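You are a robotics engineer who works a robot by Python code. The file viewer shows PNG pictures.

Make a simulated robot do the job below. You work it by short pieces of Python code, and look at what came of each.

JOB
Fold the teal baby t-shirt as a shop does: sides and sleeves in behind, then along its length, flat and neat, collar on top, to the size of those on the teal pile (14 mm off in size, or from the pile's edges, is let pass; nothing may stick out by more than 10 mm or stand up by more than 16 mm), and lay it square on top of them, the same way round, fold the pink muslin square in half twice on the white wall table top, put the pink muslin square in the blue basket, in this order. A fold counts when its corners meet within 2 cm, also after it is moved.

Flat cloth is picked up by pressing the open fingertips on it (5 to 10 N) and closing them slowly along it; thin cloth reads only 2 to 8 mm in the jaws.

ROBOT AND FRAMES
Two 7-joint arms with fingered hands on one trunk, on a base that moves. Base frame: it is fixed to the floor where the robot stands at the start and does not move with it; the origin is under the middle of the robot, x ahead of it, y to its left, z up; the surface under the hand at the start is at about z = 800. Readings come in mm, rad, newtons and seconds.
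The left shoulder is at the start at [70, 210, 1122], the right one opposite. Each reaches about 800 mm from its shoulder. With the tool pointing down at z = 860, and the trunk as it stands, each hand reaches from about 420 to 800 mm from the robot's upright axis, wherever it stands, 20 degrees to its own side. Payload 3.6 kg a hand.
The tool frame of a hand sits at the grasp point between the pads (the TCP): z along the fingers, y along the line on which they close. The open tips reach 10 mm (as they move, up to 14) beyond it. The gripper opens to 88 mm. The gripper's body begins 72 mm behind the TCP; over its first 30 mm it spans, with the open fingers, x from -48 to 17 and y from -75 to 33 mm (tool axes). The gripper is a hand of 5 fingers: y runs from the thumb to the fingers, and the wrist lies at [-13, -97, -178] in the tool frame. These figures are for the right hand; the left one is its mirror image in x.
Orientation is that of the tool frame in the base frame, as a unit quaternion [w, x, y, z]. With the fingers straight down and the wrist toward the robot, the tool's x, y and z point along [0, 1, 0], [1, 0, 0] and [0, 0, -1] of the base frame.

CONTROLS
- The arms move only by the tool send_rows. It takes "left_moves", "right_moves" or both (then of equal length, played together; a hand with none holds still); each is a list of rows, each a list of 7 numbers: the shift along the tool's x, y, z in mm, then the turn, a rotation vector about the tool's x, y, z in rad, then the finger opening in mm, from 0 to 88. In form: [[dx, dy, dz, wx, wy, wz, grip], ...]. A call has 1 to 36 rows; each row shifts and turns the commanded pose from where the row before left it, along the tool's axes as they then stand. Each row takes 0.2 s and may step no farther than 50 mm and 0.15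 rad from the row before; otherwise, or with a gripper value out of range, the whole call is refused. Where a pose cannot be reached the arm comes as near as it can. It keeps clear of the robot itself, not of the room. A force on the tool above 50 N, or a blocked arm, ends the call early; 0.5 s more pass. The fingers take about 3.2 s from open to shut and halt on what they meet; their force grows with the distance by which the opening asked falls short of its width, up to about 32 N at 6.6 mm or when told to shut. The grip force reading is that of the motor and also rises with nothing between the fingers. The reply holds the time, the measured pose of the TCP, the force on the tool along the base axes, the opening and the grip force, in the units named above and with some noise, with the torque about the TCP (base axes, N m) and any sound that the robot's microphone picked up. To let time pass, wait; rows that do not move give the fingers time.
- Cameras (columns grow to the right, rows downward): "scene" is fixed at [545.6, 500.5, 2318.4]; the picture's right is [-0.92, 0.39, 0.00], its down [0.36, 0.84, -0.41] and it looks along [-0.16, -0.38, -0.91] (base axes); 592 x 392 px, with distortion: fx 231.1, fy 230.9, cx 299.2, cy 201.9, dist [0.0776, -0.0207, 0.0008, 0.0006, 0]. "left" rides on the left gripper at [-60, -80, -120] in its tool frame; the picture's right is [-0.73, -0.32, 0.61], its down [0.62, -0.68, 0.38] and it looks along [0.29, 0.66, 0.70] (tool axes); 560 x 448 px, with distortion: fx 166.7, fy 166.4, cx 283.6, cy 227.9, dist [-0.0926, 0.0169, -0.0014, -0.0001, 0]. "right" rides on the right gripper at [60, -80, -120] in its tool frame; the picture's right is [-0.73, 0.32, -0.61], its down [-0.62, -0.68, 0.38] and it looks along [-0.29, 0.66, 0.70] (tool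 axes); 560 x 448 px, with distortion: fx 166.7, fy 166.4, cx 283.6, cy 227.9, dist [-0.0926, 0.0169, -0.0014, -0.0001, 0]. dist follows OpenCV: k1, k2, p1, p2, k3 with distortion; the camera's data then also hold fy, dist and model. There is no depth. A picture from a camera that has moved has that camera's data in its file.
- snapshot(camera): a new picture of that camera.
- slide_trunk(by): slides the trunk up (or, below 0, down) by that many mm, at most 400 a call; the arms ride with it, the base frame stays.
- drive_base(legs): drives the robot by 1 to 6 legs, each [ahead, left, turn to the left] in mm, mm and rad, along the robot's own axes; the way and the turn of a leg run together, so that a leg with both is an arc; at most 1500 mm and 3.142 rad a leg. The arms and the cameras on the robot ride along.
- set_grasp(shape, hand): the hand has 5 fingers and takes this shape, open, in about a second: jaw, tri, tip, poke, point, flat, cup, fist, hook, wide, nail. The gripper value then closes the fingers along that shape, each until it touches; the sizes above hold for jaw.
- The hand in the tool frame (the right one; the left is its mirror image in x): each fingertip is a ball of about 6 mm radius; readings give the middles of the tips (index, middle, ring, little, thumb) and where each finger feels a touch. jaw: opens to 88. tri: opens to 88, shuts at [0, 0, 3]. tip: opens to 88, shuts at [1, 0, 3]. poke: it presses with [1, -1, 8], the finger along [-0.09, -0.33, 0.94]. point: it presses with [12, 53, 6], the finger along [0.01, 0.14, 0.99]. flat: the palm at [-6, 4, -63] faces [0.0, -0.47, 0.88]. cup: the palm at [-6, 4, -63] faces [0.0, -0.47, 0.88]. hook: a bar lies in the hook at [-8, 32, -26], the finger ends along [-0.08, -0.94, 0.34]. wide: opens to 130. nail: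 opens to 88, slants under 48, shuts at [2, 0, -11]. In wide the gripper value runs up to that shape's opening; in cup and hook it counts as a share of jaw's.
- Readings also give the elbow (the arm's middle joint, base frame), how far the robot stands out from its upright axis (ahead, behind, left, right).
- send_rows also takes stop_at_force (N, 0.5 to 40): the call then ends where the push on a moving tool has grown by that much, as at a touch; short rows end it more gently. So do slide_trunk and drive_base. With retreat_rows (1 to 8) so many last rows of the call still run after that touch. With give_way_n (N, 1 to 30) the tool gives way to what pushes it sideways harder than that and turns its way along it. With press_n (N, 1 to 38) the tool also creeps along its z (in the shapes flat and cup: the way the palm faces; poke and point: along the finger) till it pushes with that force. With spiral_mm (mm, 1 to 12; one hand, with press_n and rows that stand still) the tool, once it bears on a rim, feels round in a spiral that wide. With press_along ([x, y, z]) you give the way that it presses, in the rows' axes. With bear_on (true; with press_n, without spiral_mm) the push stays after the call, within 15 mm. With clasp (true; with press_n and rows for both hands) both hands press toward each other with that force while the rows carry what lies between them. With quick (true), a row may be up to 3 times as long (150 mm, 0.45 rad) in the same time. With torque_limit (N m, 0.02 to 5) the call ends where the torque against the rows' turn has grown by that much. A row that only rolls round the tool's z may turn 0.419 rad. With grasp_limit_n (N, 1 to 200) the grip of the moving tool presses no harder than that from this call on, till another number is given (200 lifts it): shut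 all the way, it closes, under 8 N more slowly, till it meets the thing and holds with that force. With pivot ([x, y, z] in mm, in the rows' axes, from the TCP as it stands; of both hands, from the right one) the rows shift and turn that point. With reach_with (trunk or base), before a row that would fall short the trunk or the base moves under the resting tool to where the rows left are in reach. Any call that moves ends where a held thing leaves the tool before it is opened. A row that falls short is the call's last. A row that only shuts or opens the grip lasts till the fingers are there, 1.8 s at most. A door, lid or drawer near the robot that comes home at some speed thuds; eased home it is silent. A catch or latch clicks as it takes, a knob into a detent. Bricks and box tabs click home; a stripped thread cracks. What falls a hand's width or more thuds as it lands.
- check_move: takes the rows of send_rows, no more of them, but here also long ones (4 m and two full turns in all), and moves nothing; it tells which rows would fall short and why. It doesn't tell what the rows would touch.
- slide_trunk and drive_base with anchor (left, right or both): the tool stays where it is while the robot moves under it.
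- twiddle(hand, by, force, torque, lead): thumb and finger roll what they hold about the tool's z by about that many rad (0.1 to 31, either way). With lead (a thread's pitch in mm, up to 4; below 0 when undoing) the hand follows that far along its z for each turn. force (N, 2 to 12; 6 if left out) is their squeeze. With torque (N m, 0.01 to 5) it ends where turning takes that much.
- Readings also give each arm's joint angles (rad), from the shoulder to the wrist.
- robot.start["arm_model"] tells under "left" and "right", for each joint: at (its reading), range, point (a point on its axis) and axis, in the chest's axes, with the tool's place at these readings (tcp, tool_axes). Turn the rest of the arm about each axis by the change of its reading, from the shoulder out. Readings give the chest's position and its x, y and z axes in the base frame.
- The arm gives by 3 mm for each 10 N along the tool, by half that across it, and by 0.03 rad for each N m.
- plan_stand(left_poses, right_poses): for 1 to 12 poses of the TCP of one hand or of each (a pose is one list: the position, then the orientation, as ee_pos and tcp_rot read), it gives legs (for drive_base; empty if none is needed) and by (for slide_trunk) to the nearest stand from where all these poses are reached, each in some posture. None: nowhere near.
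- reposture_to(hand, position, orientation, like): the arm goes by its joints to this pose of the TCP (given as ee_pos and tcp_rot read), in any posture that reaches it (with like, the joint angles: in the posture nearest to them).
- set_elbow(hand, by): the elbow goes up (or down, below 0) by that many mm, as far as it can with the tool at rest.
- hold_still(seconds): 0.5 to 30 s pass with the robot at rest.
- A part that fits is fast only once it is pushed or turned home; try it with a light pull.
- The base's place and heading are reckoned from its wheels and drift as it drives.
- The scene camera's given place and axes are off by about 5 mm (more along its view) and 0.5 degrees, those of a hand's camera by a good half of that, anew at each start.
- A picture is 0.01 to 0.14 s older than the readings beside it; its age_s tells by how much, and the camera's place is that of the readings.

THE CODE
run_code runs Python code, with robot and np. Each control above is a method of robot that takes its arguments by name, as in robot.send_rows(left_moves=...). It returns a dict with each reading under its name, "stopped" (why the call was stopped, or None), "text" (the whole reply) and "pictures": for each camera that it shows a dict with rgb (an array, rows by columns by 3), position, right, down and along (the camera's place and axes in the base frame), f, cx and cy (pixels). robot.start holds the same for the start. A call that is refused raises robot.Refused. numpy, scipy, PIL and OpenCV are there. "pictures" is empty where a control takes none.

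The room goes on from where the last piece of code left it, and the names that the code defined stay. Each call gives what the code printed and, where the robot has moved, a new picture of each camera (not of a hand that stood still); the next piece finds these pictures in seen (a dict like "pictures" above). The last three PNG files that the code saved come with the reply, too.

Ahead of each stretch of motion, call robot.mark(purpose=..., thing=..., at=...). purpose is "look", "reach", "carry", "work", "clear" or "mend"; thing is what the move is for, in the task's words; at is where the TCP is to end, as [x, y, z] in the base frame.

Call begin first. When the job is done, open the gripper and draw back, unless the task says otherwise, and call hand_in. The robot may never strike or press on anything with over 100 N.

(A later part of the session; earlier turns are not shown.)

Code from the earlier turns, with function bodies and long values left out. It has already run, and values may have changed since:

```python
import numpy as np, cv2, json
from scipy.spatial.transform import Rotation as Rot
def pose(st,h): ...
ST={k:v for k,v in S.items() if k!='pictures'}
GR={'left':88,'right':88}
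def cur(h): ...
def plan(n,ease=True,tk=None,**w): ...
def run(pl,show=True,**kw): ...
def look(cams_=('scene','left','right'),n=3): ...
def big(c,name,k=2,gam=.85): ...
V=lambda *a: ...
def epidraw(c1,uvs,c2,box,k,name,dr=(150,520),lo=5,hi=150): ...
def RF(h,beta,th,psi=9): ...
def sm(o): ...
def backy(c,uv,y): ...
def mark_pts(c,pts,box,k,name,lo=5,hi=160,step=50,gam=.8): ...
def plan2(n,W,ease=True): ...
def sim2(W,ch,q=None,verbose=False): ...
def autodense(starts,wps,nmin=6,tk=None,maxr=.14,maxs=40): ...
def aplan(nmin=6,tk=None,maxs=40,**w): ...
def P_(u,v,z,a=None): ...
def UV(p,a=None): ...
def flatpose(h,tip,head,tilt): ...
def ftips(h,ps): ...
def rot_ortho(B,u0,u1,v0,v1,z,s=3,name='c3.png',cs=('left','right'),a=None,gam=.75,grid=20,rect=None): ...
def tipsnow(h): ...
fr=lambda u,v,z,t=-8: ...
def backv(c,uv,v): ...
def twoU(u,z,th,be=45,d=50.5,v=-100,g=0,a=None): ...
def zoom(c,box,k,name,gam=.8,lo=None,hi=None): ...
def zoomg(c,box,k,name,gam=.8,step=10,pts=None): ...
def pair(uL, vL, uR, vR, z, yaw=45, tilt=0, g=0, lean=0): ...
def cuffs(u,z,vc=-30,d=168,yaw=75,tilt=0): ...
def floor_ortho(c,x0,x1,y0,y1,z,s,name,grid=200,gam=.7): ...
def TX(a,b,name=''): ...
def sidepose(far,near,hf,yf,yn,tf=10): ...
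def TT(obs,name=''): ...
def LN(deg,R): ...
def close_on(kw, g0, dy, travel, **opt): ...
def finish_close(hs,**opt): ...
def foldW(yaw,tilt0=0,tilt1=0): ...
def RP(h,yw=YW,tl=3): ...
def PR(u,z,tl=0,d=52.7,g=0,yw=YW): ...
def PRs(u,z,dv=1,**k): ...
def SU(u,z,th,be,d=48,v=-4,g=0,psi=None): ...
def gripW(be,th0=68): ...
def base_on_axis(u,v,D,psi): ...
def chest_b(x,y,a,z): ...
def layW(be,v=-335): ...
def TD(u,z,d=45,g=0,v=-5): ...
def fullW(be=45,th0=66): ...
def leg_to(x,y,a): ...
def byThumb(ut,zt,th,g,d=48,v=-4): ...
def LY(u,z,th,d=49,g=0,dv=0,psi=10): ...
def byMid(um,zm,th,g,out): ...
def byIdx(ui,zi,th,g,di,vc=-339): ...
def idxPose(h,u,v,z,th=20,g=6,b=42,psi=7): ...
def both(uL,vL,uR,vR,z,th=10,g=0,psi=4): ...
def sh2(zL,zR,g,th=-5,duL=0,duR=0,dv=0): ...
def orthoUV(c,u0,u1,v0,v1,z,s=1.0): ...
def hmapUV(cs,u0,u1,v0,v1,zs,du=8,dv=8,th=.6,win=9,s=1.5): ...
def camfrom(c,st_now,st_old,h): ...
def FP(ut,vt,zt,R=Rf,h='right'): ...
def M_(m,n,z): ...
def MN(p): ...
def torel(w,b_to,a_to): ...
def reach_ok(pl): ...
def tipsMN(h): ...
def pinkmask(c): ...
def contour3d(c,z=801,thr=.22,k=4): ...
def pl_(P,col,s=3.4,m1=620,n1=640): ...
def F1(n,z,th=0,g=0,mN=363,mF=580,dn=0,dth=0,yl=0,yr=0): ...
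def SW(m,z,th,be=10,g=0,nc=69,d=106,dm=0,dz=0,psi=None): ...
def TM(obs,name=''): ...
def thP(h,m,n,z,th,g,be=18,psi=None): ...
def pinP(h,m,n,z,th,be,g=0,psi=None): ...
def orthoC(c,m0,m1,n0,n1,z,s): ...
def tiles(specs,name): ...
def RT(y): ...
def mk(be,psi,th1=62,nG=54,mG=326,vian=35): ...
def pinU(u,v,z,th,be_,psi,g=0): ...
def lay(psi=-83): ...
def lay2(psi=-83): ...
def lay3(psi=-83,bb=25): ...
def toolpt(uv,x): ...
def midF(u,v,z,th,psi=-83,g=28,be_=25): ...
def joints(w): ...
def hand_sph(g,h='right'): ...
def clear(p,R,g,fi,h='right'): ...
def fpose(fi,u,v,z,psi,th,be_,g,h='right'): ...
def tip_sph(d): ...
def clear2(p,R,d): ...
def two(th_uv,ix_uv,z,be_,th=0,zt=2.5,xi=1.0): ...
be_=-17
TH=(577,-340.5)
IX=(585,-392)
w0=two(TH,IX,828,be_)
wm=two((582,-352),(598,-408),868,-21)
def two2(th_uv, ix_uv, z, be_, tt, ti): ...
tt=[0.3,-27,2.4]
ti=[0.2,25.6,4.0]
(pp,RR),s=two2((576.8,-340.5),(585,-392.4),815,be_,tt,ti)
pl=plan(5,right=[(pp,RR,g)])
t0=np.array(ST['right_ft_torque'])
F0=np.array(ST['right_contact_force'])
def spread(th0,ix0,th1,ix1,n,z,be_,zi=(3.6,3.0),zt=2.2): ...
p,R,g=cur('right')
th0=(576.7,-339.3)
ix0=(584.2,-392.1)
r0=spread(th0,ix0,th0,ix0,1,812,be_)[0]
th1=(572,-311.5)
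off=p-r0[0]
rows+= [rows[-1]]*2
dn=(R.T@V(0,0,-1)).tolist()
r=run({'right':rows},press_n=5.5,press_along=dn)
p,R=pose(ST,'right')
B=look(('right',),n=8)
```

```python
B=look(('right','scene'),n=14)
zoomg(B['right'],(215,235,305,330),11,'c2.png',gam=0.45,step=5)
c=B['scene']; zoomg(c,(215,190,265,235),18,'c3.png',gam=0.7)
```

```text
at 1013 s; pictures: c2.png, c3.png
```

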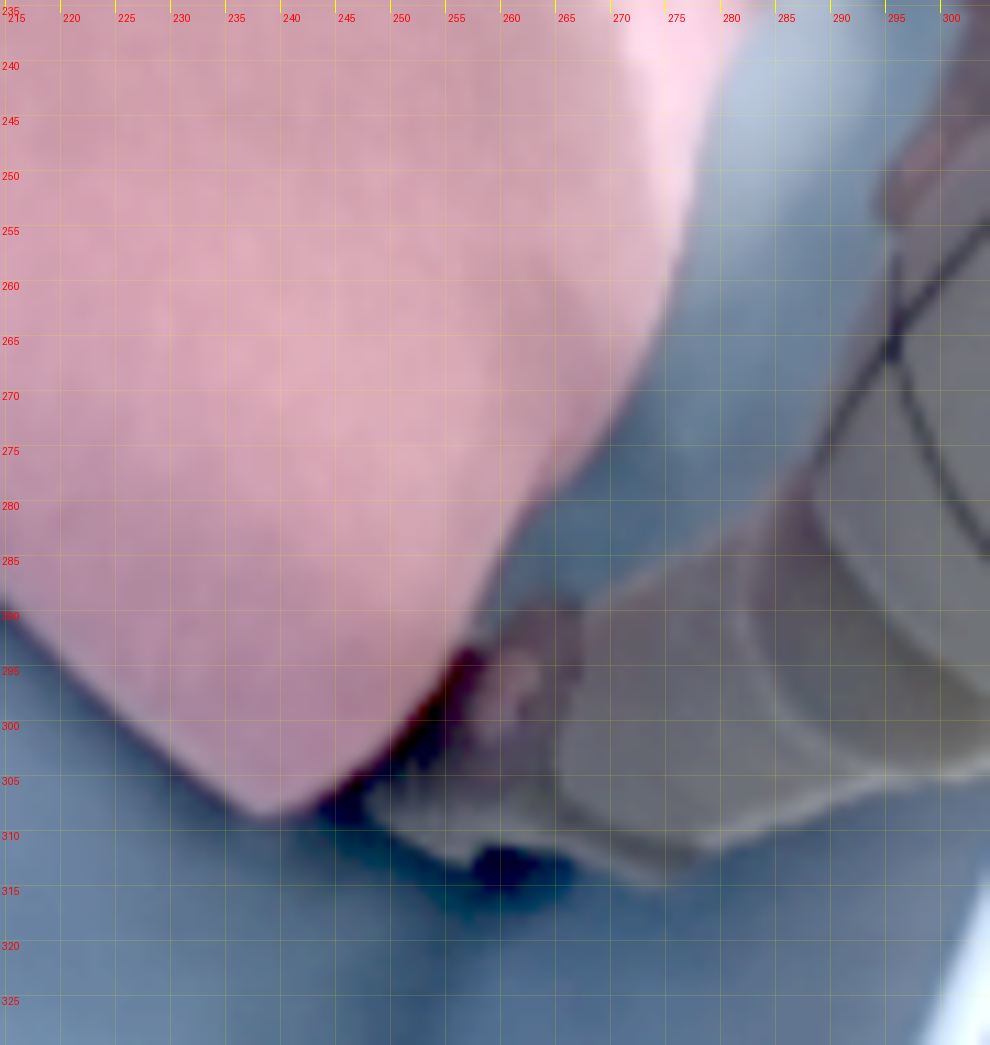

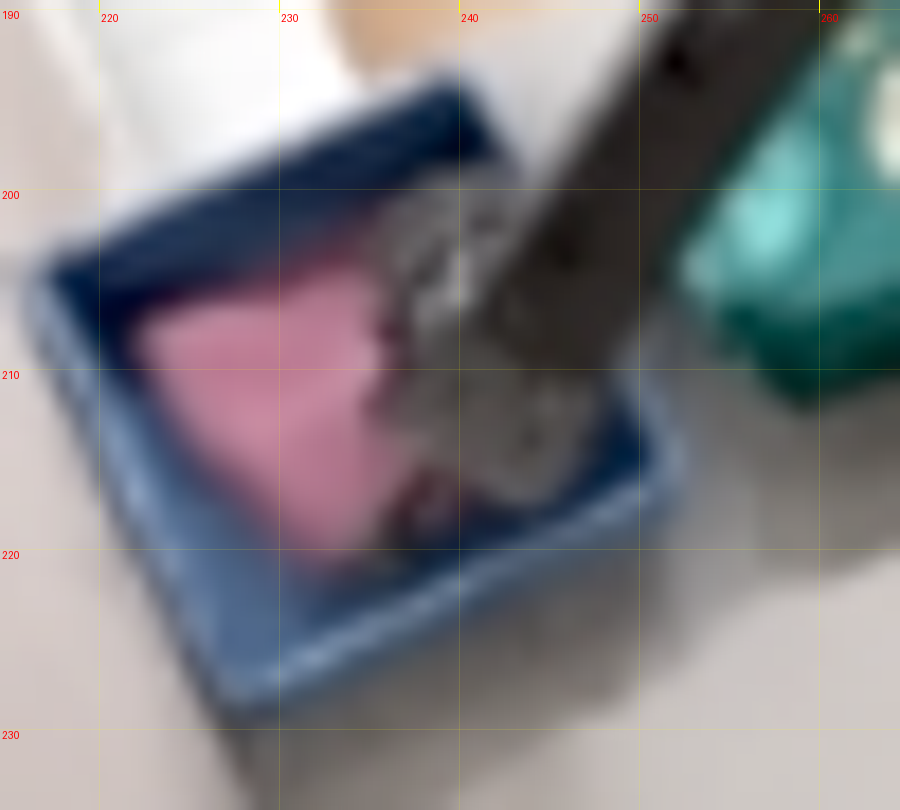

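```python
be_=-4
def pose2(th_uv,ix_uv,z,be_,dzi=0.0,zi=4.0,zt=2.4):
    d=np.linalg.norm(np.array(th_uv,float)-np.array(ix_uv,float))
    (pp,RR),s=two2(th_uv,ix_uv,z,be_,[0.3,-d/2-0.5,zt],[0,d/2-0.5,zi+dzi])
    return (pp,RR,float(np.clip(d-12.7,0,88)))
p,R,g=cur('right')
wa=pose2((596,-281),(595,-317),832,be_,0.7)
wm=pose2((586,-293),(592,-350),845,-9)
W=[(p+V(0,0,22),R,g),wm,wa]
pl=aplan(12,right=W)
print([clear2(p_,R_,g_+12) for p_,R_,g_ in pl['right']])
wb=pose2((596,-281),(595,-317),811,be_,0.7); print(clear2(wb[0],wb[1],wb[2]+12))
if reach_ok(pl):
    robot.mark(purpose='mend',thing='pink muslin square',at=[float(x) for x in wb[0]])
    run(pl)
    p,R=pose(ST,'right'); print(ST['right_fingertips'],GR['right'],[np.round(UV(p+R@np.array(x)),1).tolist() for x in ST['right_fingertips']])
    B=look(n=8)
    big(B['right'],'c2.png')
    rot_ortho(B,550,730,-450,-270,808,s=6,name='c3.png',cs=('right',),gam=0.6,grid=10)
    print(UV(B['right']['position']),ST['right_ft_torque'])
```

```text
[[8, 39, 51], [9, 40, 52], [10, 41, 53], [11, 43, 53], [15, 54, 48], [20, 69, 39], [24, 82, 31], [27, 91, 25], [23, 97, 20], [21, 101, 17], [19, 103, 15], [18, 105, 14]]
[1, 103, 7]
t 1016.6 stopped None
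  left [404.8, 239.5, 880.1] F [2.0, -1.0, 0.3] open 29.2 ff 0.0 elbow [10.0, 502.0, 957.0]
  right [641.4, -180.4, 833.8] F [-0.5, 0.2, 0.0] open 22.4 ff 0.0 elbow [402.0, -196.0, 1158.0]
  err right [-0.4 -0.3 -1.8] deg 0.5
[[-0.7, 19.0, 3.0], [-7.8, -2.4, -40.0], [-21.4, -7.0, -46.8], [-30.8, -7.2, -52.5], [-0.1, -18.4, 3.0]] 23.313886210738215 [[593.9, -318.6, 832.0], [590.6, -294.5, 874.1], [577.7, -289.2, 881.6], [568.7, -288.5, 888.0], [595.2, -281.3, 829.7]]
[ 663.7 -213.2  943.5] [-0.01, -0.11, 0.02]
at 1017 s; pictures: scene, right, c2.png, c3.png
```

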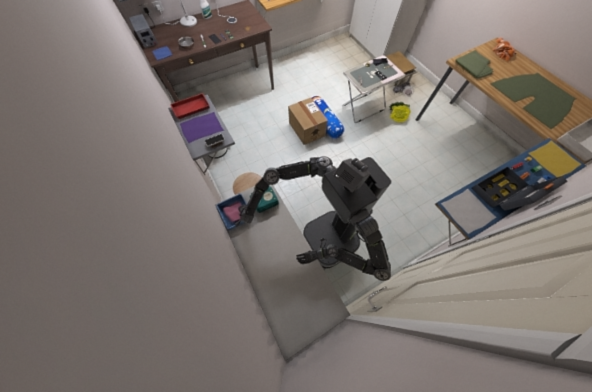

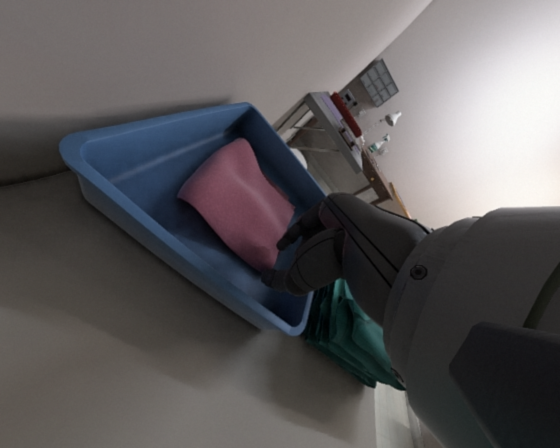

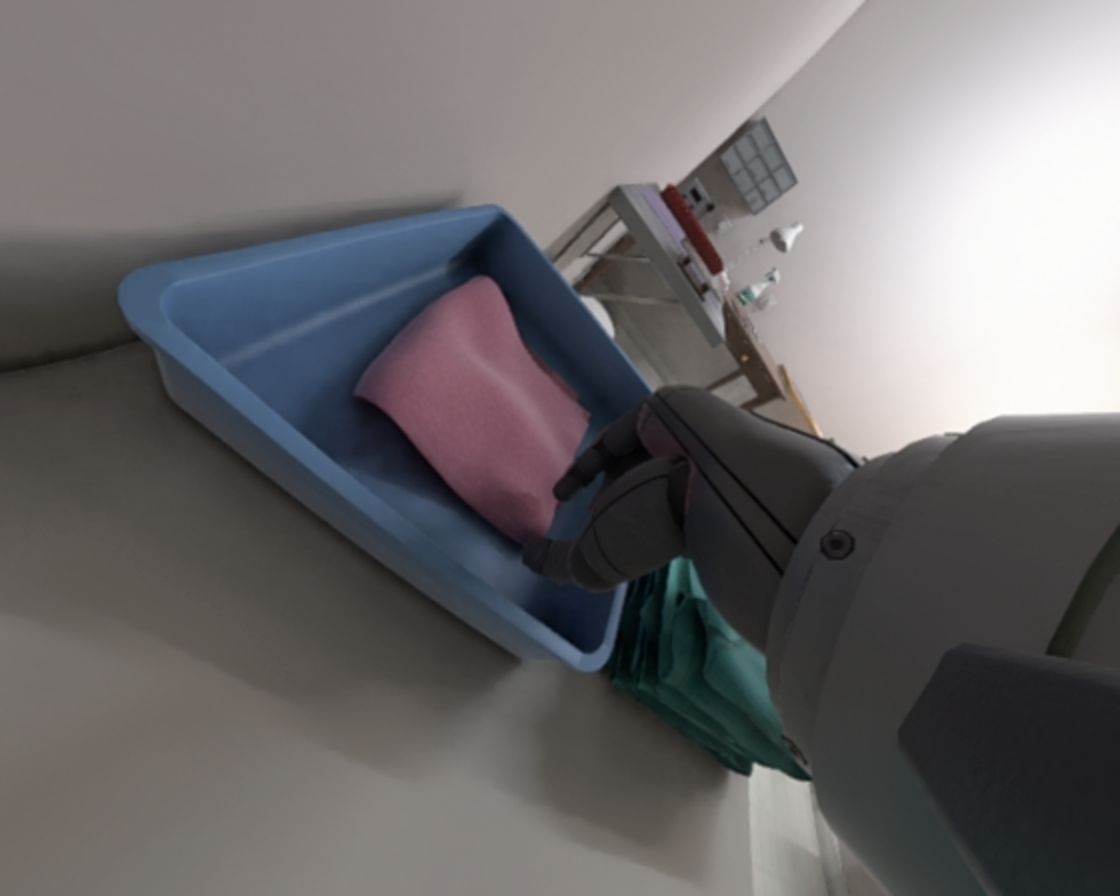

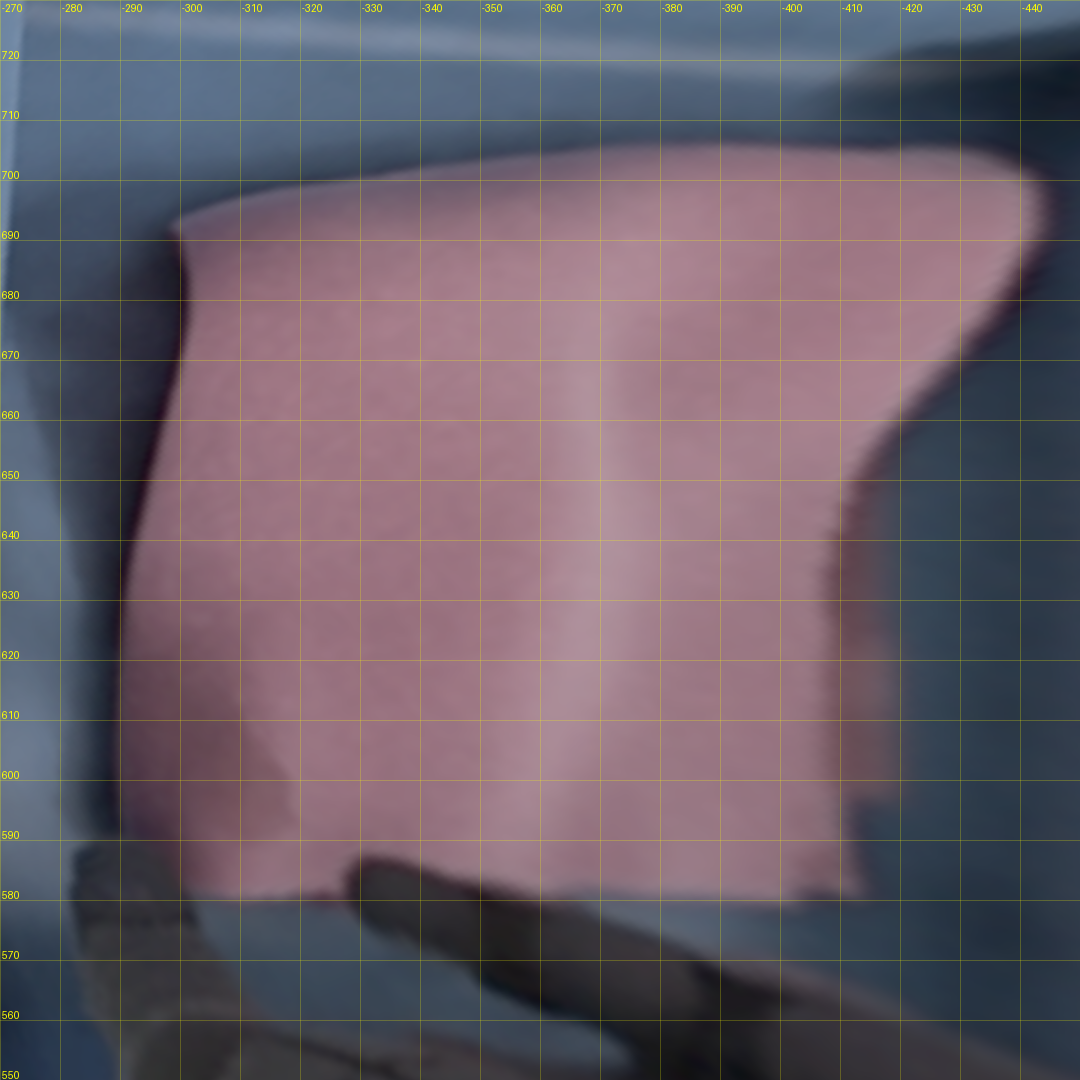

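```python
be_=-10
TH=(598.5,-278.5);IX=(597.5,-316)
wb=pose2(TH,IX,814,be_,0.7,3.4,2.45); print(clear2(wb[0]-V(0,0,3),wb[1],wb[2]+12),wb[2])
wb=(wb[0],wb[1],GR['right']+3 if wb[2]-GR['right']>1.5 else GR['right'])
pl=plan(5,right=[wb])
run(pl)
p,R,g=cur('right'); dn=(R.T@V(0,0,-1)).tolist()
r=run({'right':[(p,R,g)]*7},press_n=5,press_along=dn)
p,R=pose(ST,'right'); print(ST['right_fingertips'],[np.round(UV(p+R@np.array(x)),1).tolist() for x in ST['right_fingertips']],ST['right_ft_torque'],ST.get('right_mean force'))
print([l for l in r['text'].split('\n') if 'touch' in l])
B=look(('right',),n=6)
zoomg(B['right'],(150,110,330,320),5,'c2.png',gam=0.55)
rot_ortho(B,550,730,-450,-260,808,s=5,name='c3.png',cs=('right',),gam=0.6,grid=10)
```

```text
[7, 104, 6] 24.813330963805388
t 1018.6 stopped None
  left [404.8, 239.6, 880.1] F [1.9, -0.9, 0.2] open 29.2 ff 0.1 elbow [10.0, 502.0, 957.0]
  right [644.1, -178.2, 817.1] F [-0.1, 0.9, -0.2] open 22.4 ff 0.1 elbow [405.0, -166.0, 1138.0]
  err right [-0.1 -0.2 -0.2] deg 0.3
t 1020.4 stopped None
  left [404.6, 239.7, 880.1] F [2.3, -0.7, 0.0] open 29.2 ff 0.0 elbow [10.0, 502.0, 957.0]
  right [644.5, -178.0, 815.1] F [-0.7, 0.3, 3.2] open 22.4 ff 0.1 elbow [405.0, -165.0, 1135.0]
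  err right [ 0.4  0.2 -2. ] deg 0.2
[[-0.5, 17.8, 3.9], [-6.7, -3.0, -40.3], [-21.4, -7.0, -46.8], [-30.8, -7.2, -52.5], [0.1, -18.2, 1.7]] [[597.3, -315.6, 812.1], [598.9, -292.9, 855.8], [585.6, -288.4, 864.5], [577.3, -287.8, 871.7], [598.7, -279.6, 812.6]] [-0.01, -0.09, 0.03] [-0.14, 0.64, 3.75]
['right_touch: [-, -, -, -, [3.2, -20.6, 10.1]]']
at 1020 s; pictures: scene, right, c2.png, c3.png
```

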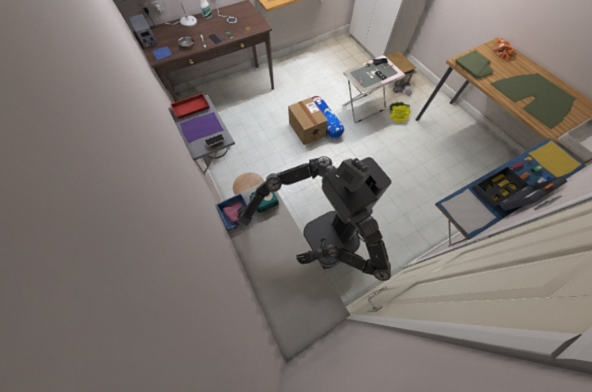

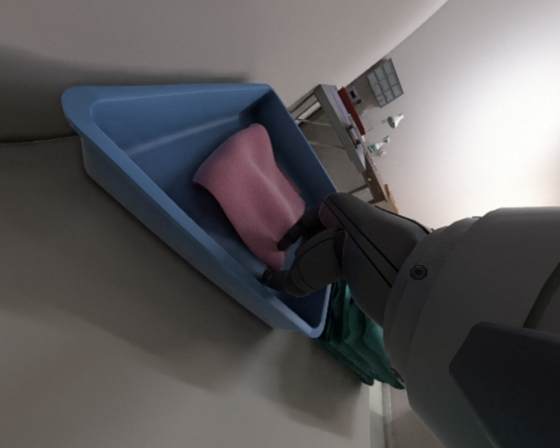

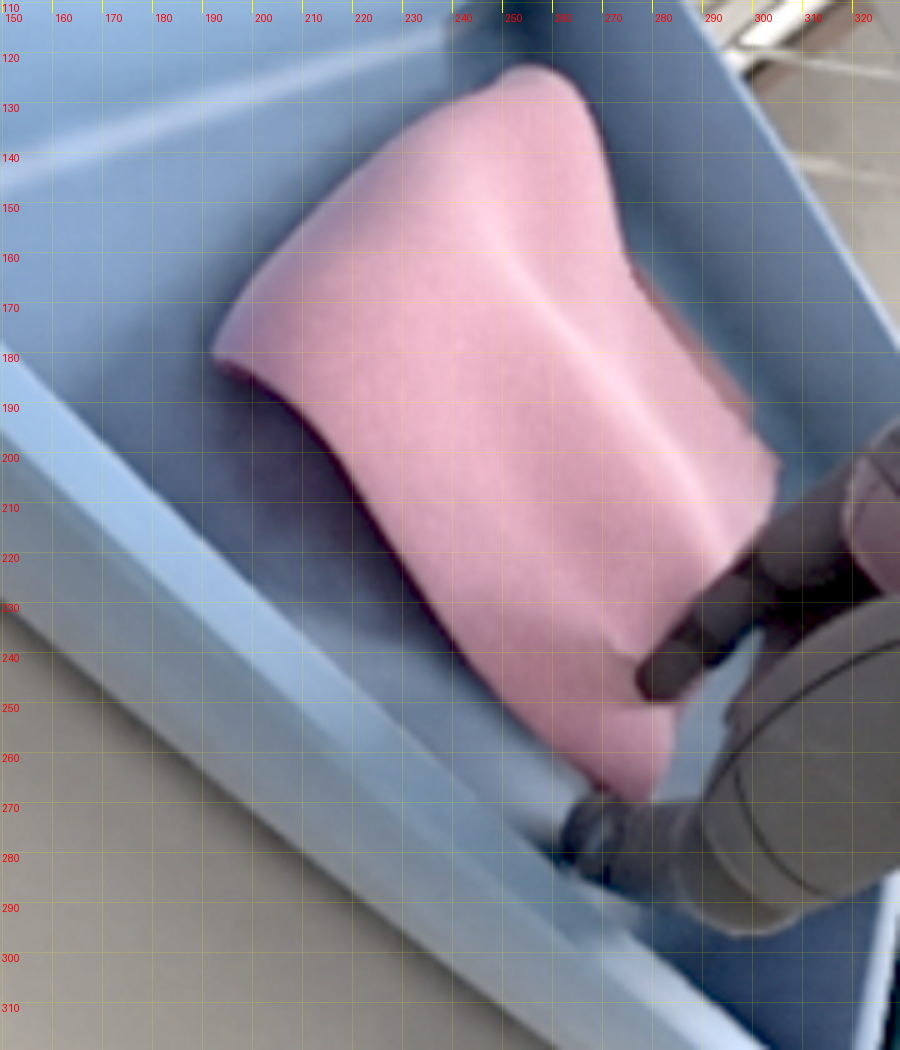

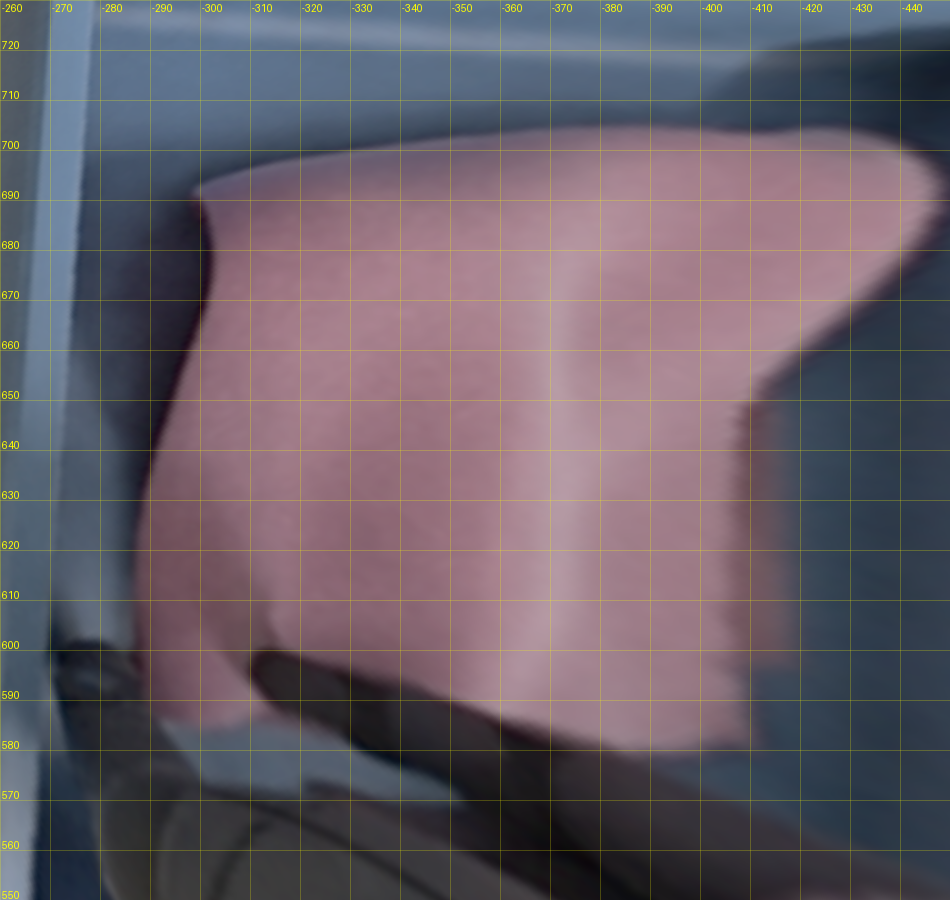

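```python
p,R,g=cur('right'); dn=(R.T@V(0,0,-1)).tolist()
yv=R[:,1].copy(); yv[2]=0; yv/=np.linalg.norm(yv)
gs=[19,15.5,12,8.5,5,0,0,0,0,0]; sh=[1.5,3.3,5,6.8,8.5,9.5,10,10,10,10]
r=run({'right':[(p+yv*s_,R,g_) for s_,g_ in zip(sh,gs)]},press_n=4,press_along=dn,grasp_limit_n=10)
p,R=pose(ST,'right'); print(ST['right_fingertips'],[np.round(UV(p+R@np.array(x)),1).tolist() for x in ST['right_fingertips']],ST['right_ft_torque'],ST.get('right_mean force'))
print([l for l in r['text'].split('\n') if 'touch' in l])
B=look(('right',),n=6)
zoomg(B['right'],(150,110,330,320),5,'c2.png',gam=0.55)
```

```text
t 1022.8 stopped None
  left [404.6, 239.9, 880.0] F [2.0, -1.0, 0.4] open 29.2 ff 0.0 elbow [10.0, 502.0, 957.0]
  right [646.2, -188.1, 813.8] F [-0.1, 2.0, 3.3] open 10.5 ff 9.5 elbow [404.0, -169.0, 1133.0]
  err right [-0.1 -0.3 -1.3] deg 0.1
[[1.1, 3.6, 0.6], [-7.4, -1.9, -49.6], [-21.3, -4.0, -55.5], [-31.3, -4.8, -59.1], [0.3, -6.6, -0.1]] [[599.4, -311.6, 813.2], [599.5, -303.8, 863.8], [586.9, -301.2, 871.9], [577.6, -300.0, 877.0], [598.8, -301.4, 813.5]] [-0.12, -0.04, -0.03] [-0.18, 1.85, 4.62]
[]
at 1023 s; pictures: scene, right, c2.png
```

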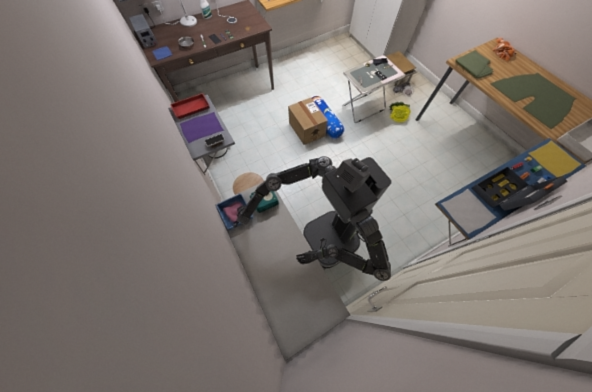

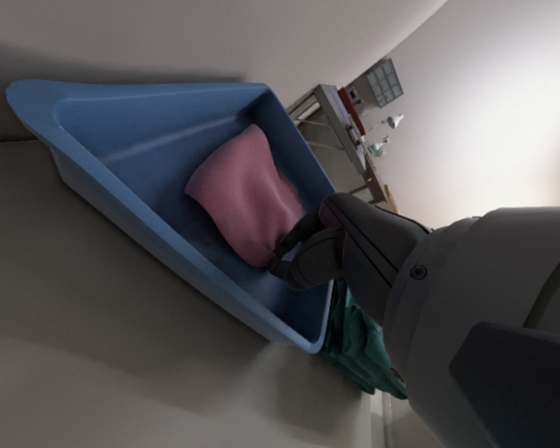

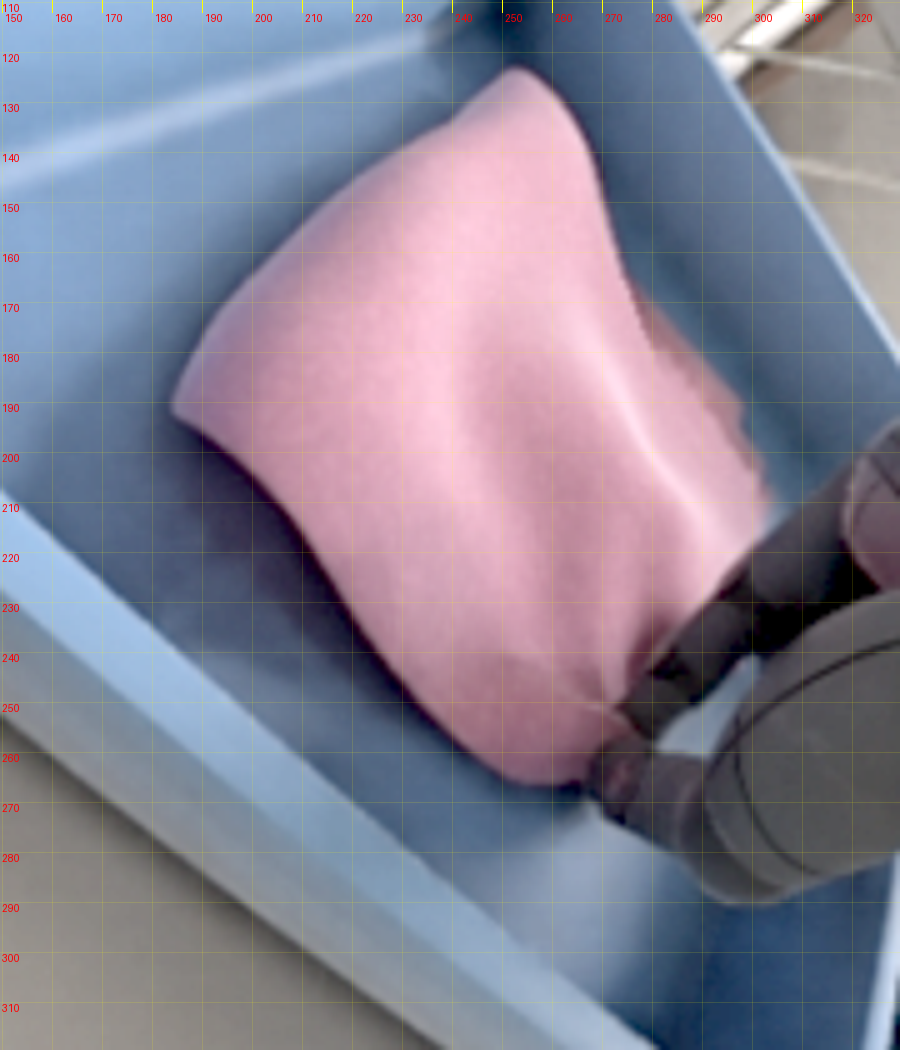

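```python
p,R,g=cur('right'); print(UV(p))
def tp(u,v,z,be_,th=0,psi=-79,g=0):
    R=RF('right',be_,th,psi); return (P_(u,v,z)-R@V(0,0,2),R,g)
W=[tp(600,-308,828,-8,1,-80),tp(604,-311,848,0,3,-80),tp(612,-313,866,8,5,-80)]
pl=aplan(10,right=W)
if reach_ok(pl):
    run(pl)
    B=look(n=6)
    big(B['right'],'c2.png')
    zoomg(B['left'],(380,90,540,210),6,'c1.png')
    rot_ortho(B,550,730,-450,-260,808,s=5,name='c3.png',cs=('right',),gam=0.5,grid=10)
```

```text
[ 598.4 -307.9  813.8]
t 1025.4 stopped None
  left [404.8, 239.4, 880.2] F [2.0, -0.7, 0.3] open 29.2 ff 0.0 elbow [10.0, 503.0, 956.0]
  right [660.2, -190.5, 866.5] F [-0.8, 0.8, 0.6] open 6.1 ff 9.2 elbow [396.0, -216.0, 1197.0]
  err right [ 0.  -0.1 -1.5] deg 0.3
at 1025 s; pictures: scene, right, c2.png, c1.png, c3.png
```

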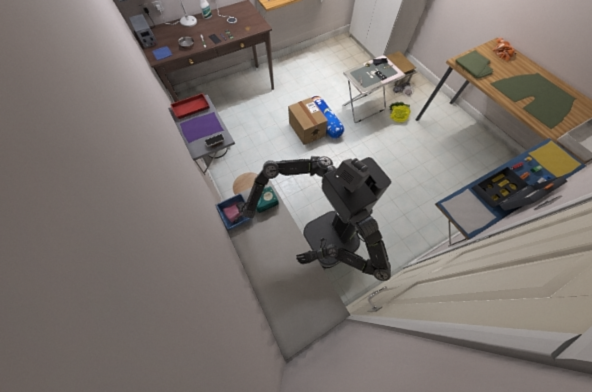

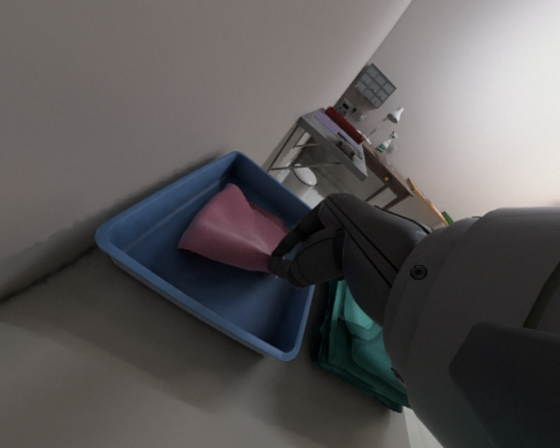

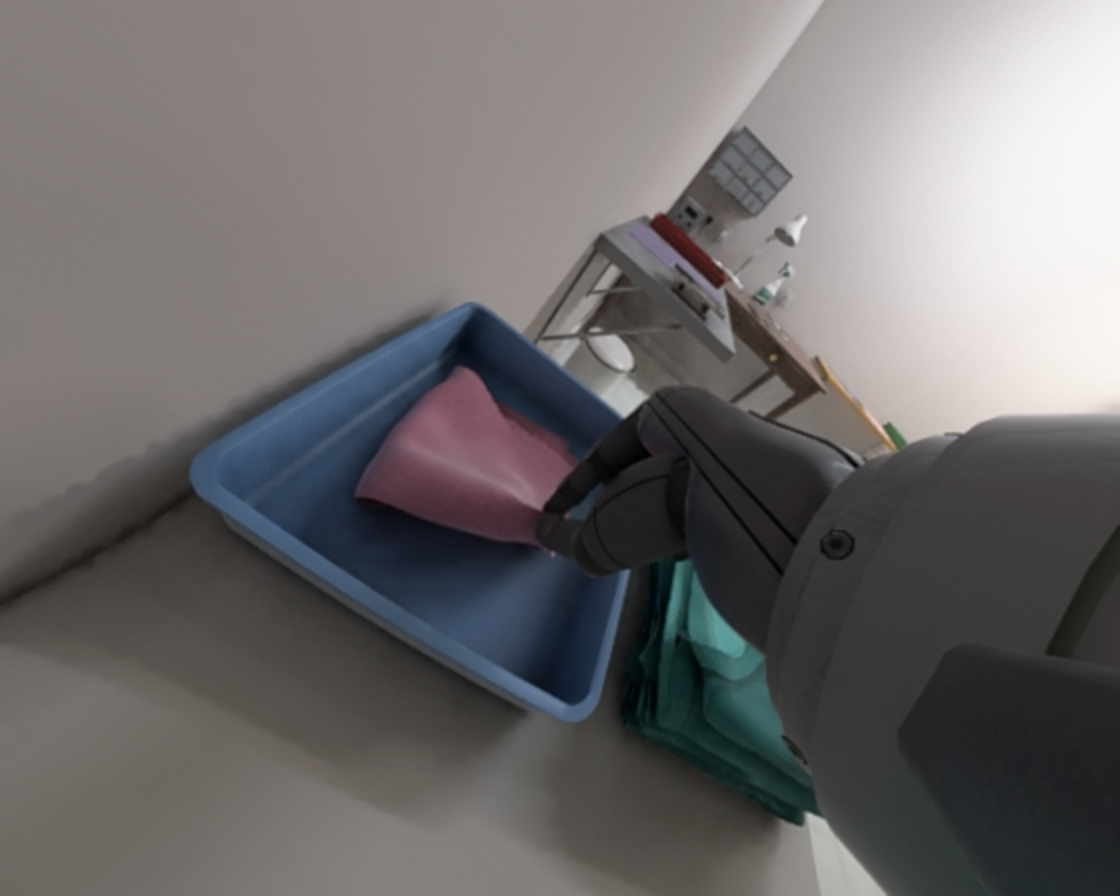

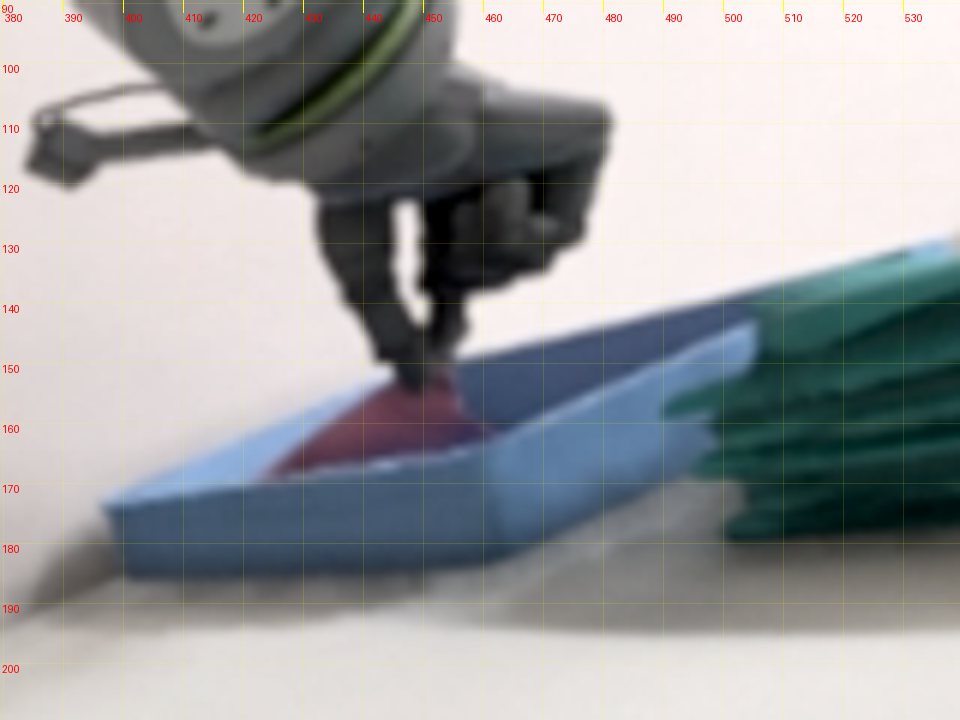

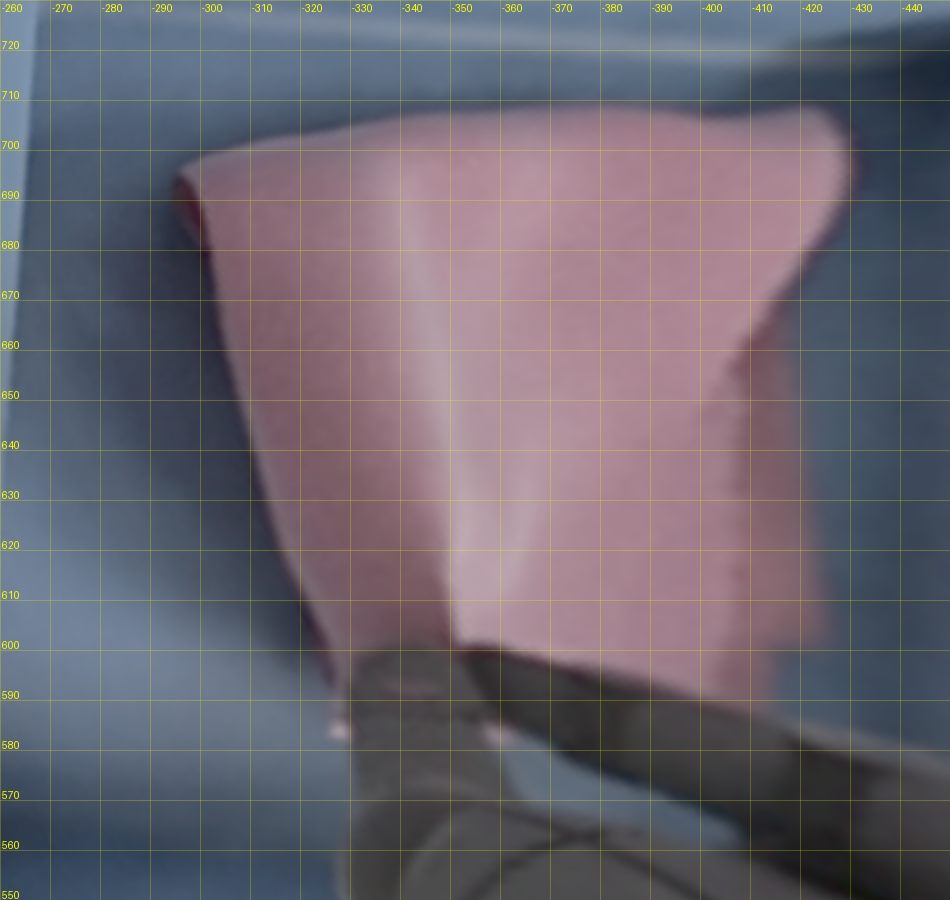

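```python
W=[tp(626,-328,886,14,5,-80)]
pl=aplan(7,right=W)
if reach_ok(pl):
    run(pl)
    B=look(n=10)
    zoomg(B['right'],(140,170,340,360),5,'c2.png',gam=0.45)
    zoomg(B['left'],(380,90,540,210),6,'c1.png')
    rot_ortho(B,550,730,-450,-260,808,s=5,name='c3.png',cs=('right',),gam=0.45,grid=10)
    print(UV(B['left']['position']),UV(B['right']['position']))
```

```text
t 1027.3 stopped None
  left [404.8, 239.4, 880.1] F [2.1, -0.7, 0.3] open 29.2 ff 0.1 elbow [10.0, 503.0, 956.0]
  right [676.1, -202.7, 887.9] F [-0.4, 0.7, 0.1] open 6.1 ff 9.7 elbow [390.0, -232.0, 1209.0]
  err right [-0.5 -0.3 -0. ] deg 0.3
[299.7 162.4 939.9] [ 653.9 -237.6 1011.4]
at 1027 s; pictures: scene, right, c2.png, c1.png, c3.png
```

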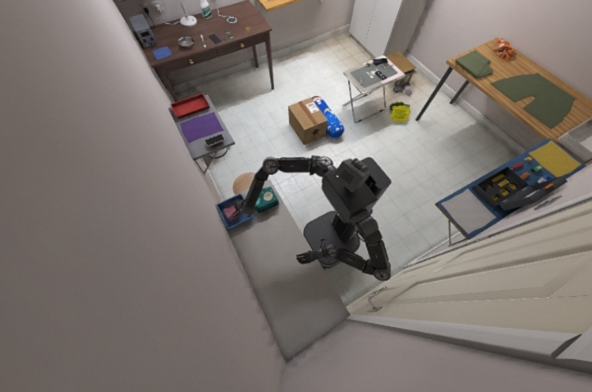

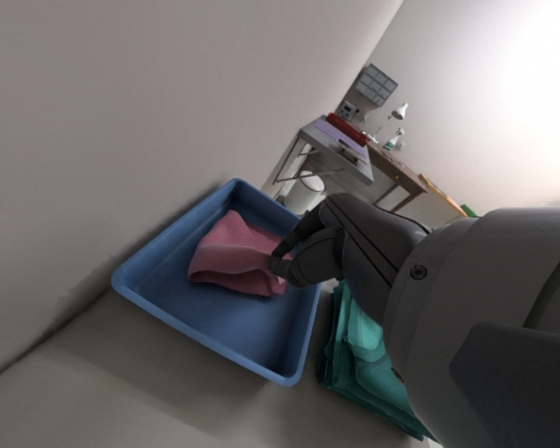

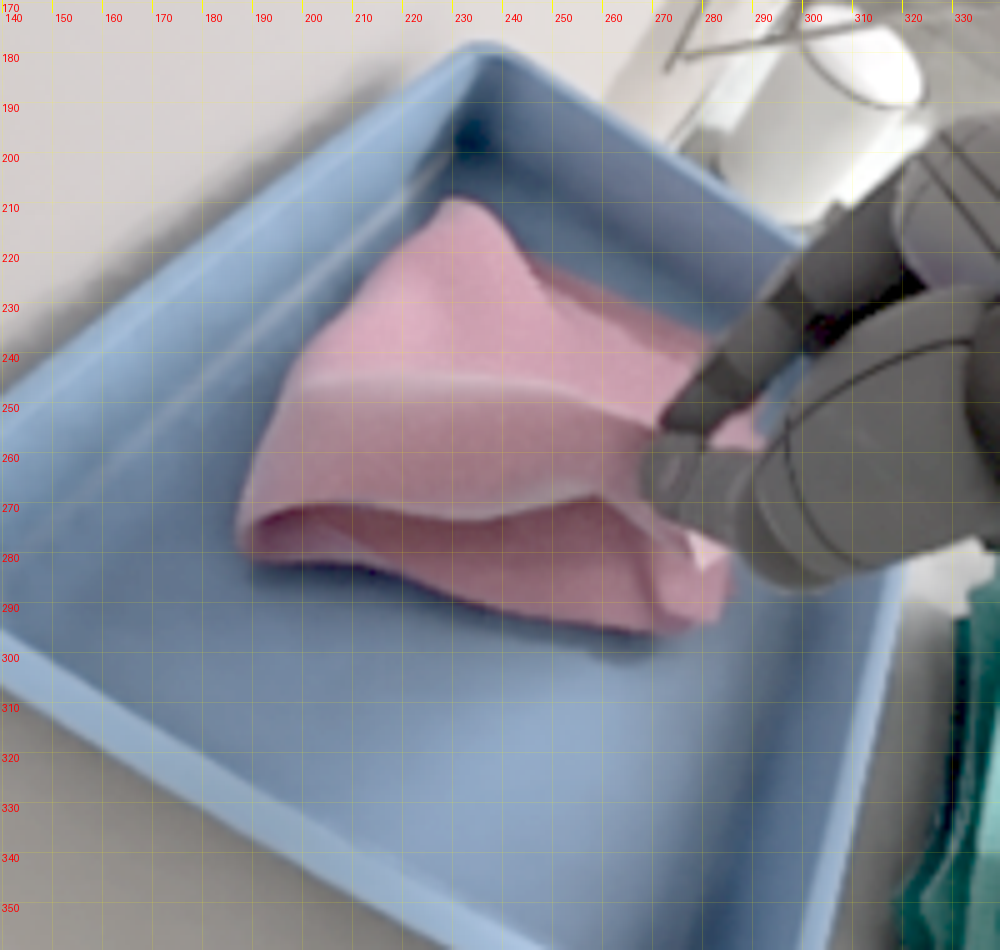

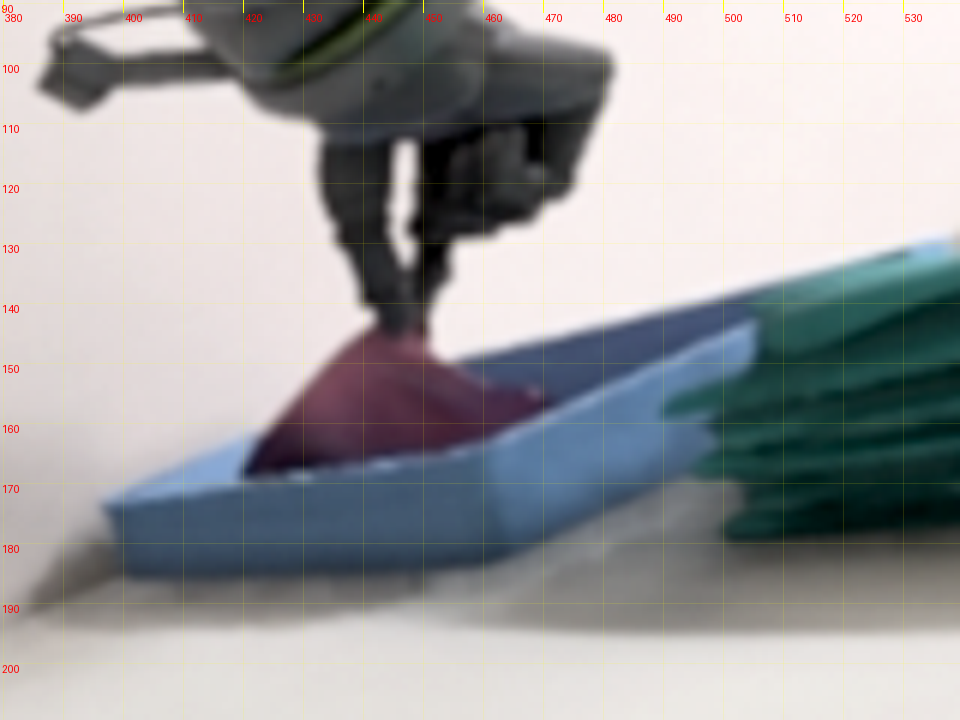

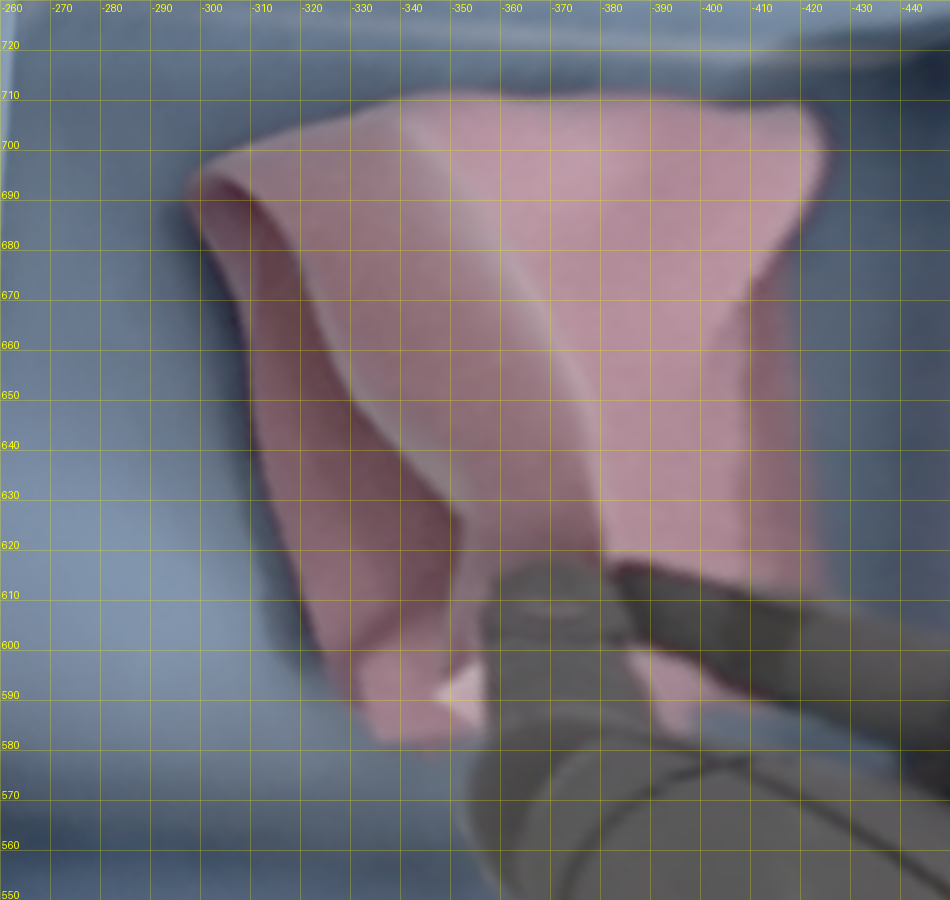

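```python
B_open=B
W=[tp(626,-344,882,6,3,-77),tp(620,-345,868,-2,2,-74)]
pl=aplan(8,right=W)
if reach_ok(pl):
    run(pl)
    B=look(n=10)
    zoomg(B['right'],(130,140,330,330),5,'c2.png',gam=0.45)
    zoomg(B['left'],(380,90,540,210),6,'c1.png')
    rot_ortho(B,550,730,-450,-260,808,s=5,name='c3.png',cs=('right',),gam=0.45,grid=10)
    print(UV(B['right']['position']))
```

```text
t 1029.4 stopped None
  left [404.8, 239.4, 880.1] F [2.2, -0.9, 0.4] open 29.2 ff 0.1 elbow [10.0, 503.0, 956.0]
  right [675.1, -220.8, 869.9] F [-0.4, 0.5, 0.2] open 6.1 ff 10.5 elbow [397.0, -218.0, 1183.0]
  err right [ 0.6 -0.5 -0.1] deg 0.3
[ 675.  -255.2  984.3]
at 1029 s; pictures: scene, right, c2.png, c1.png, c3.png
```

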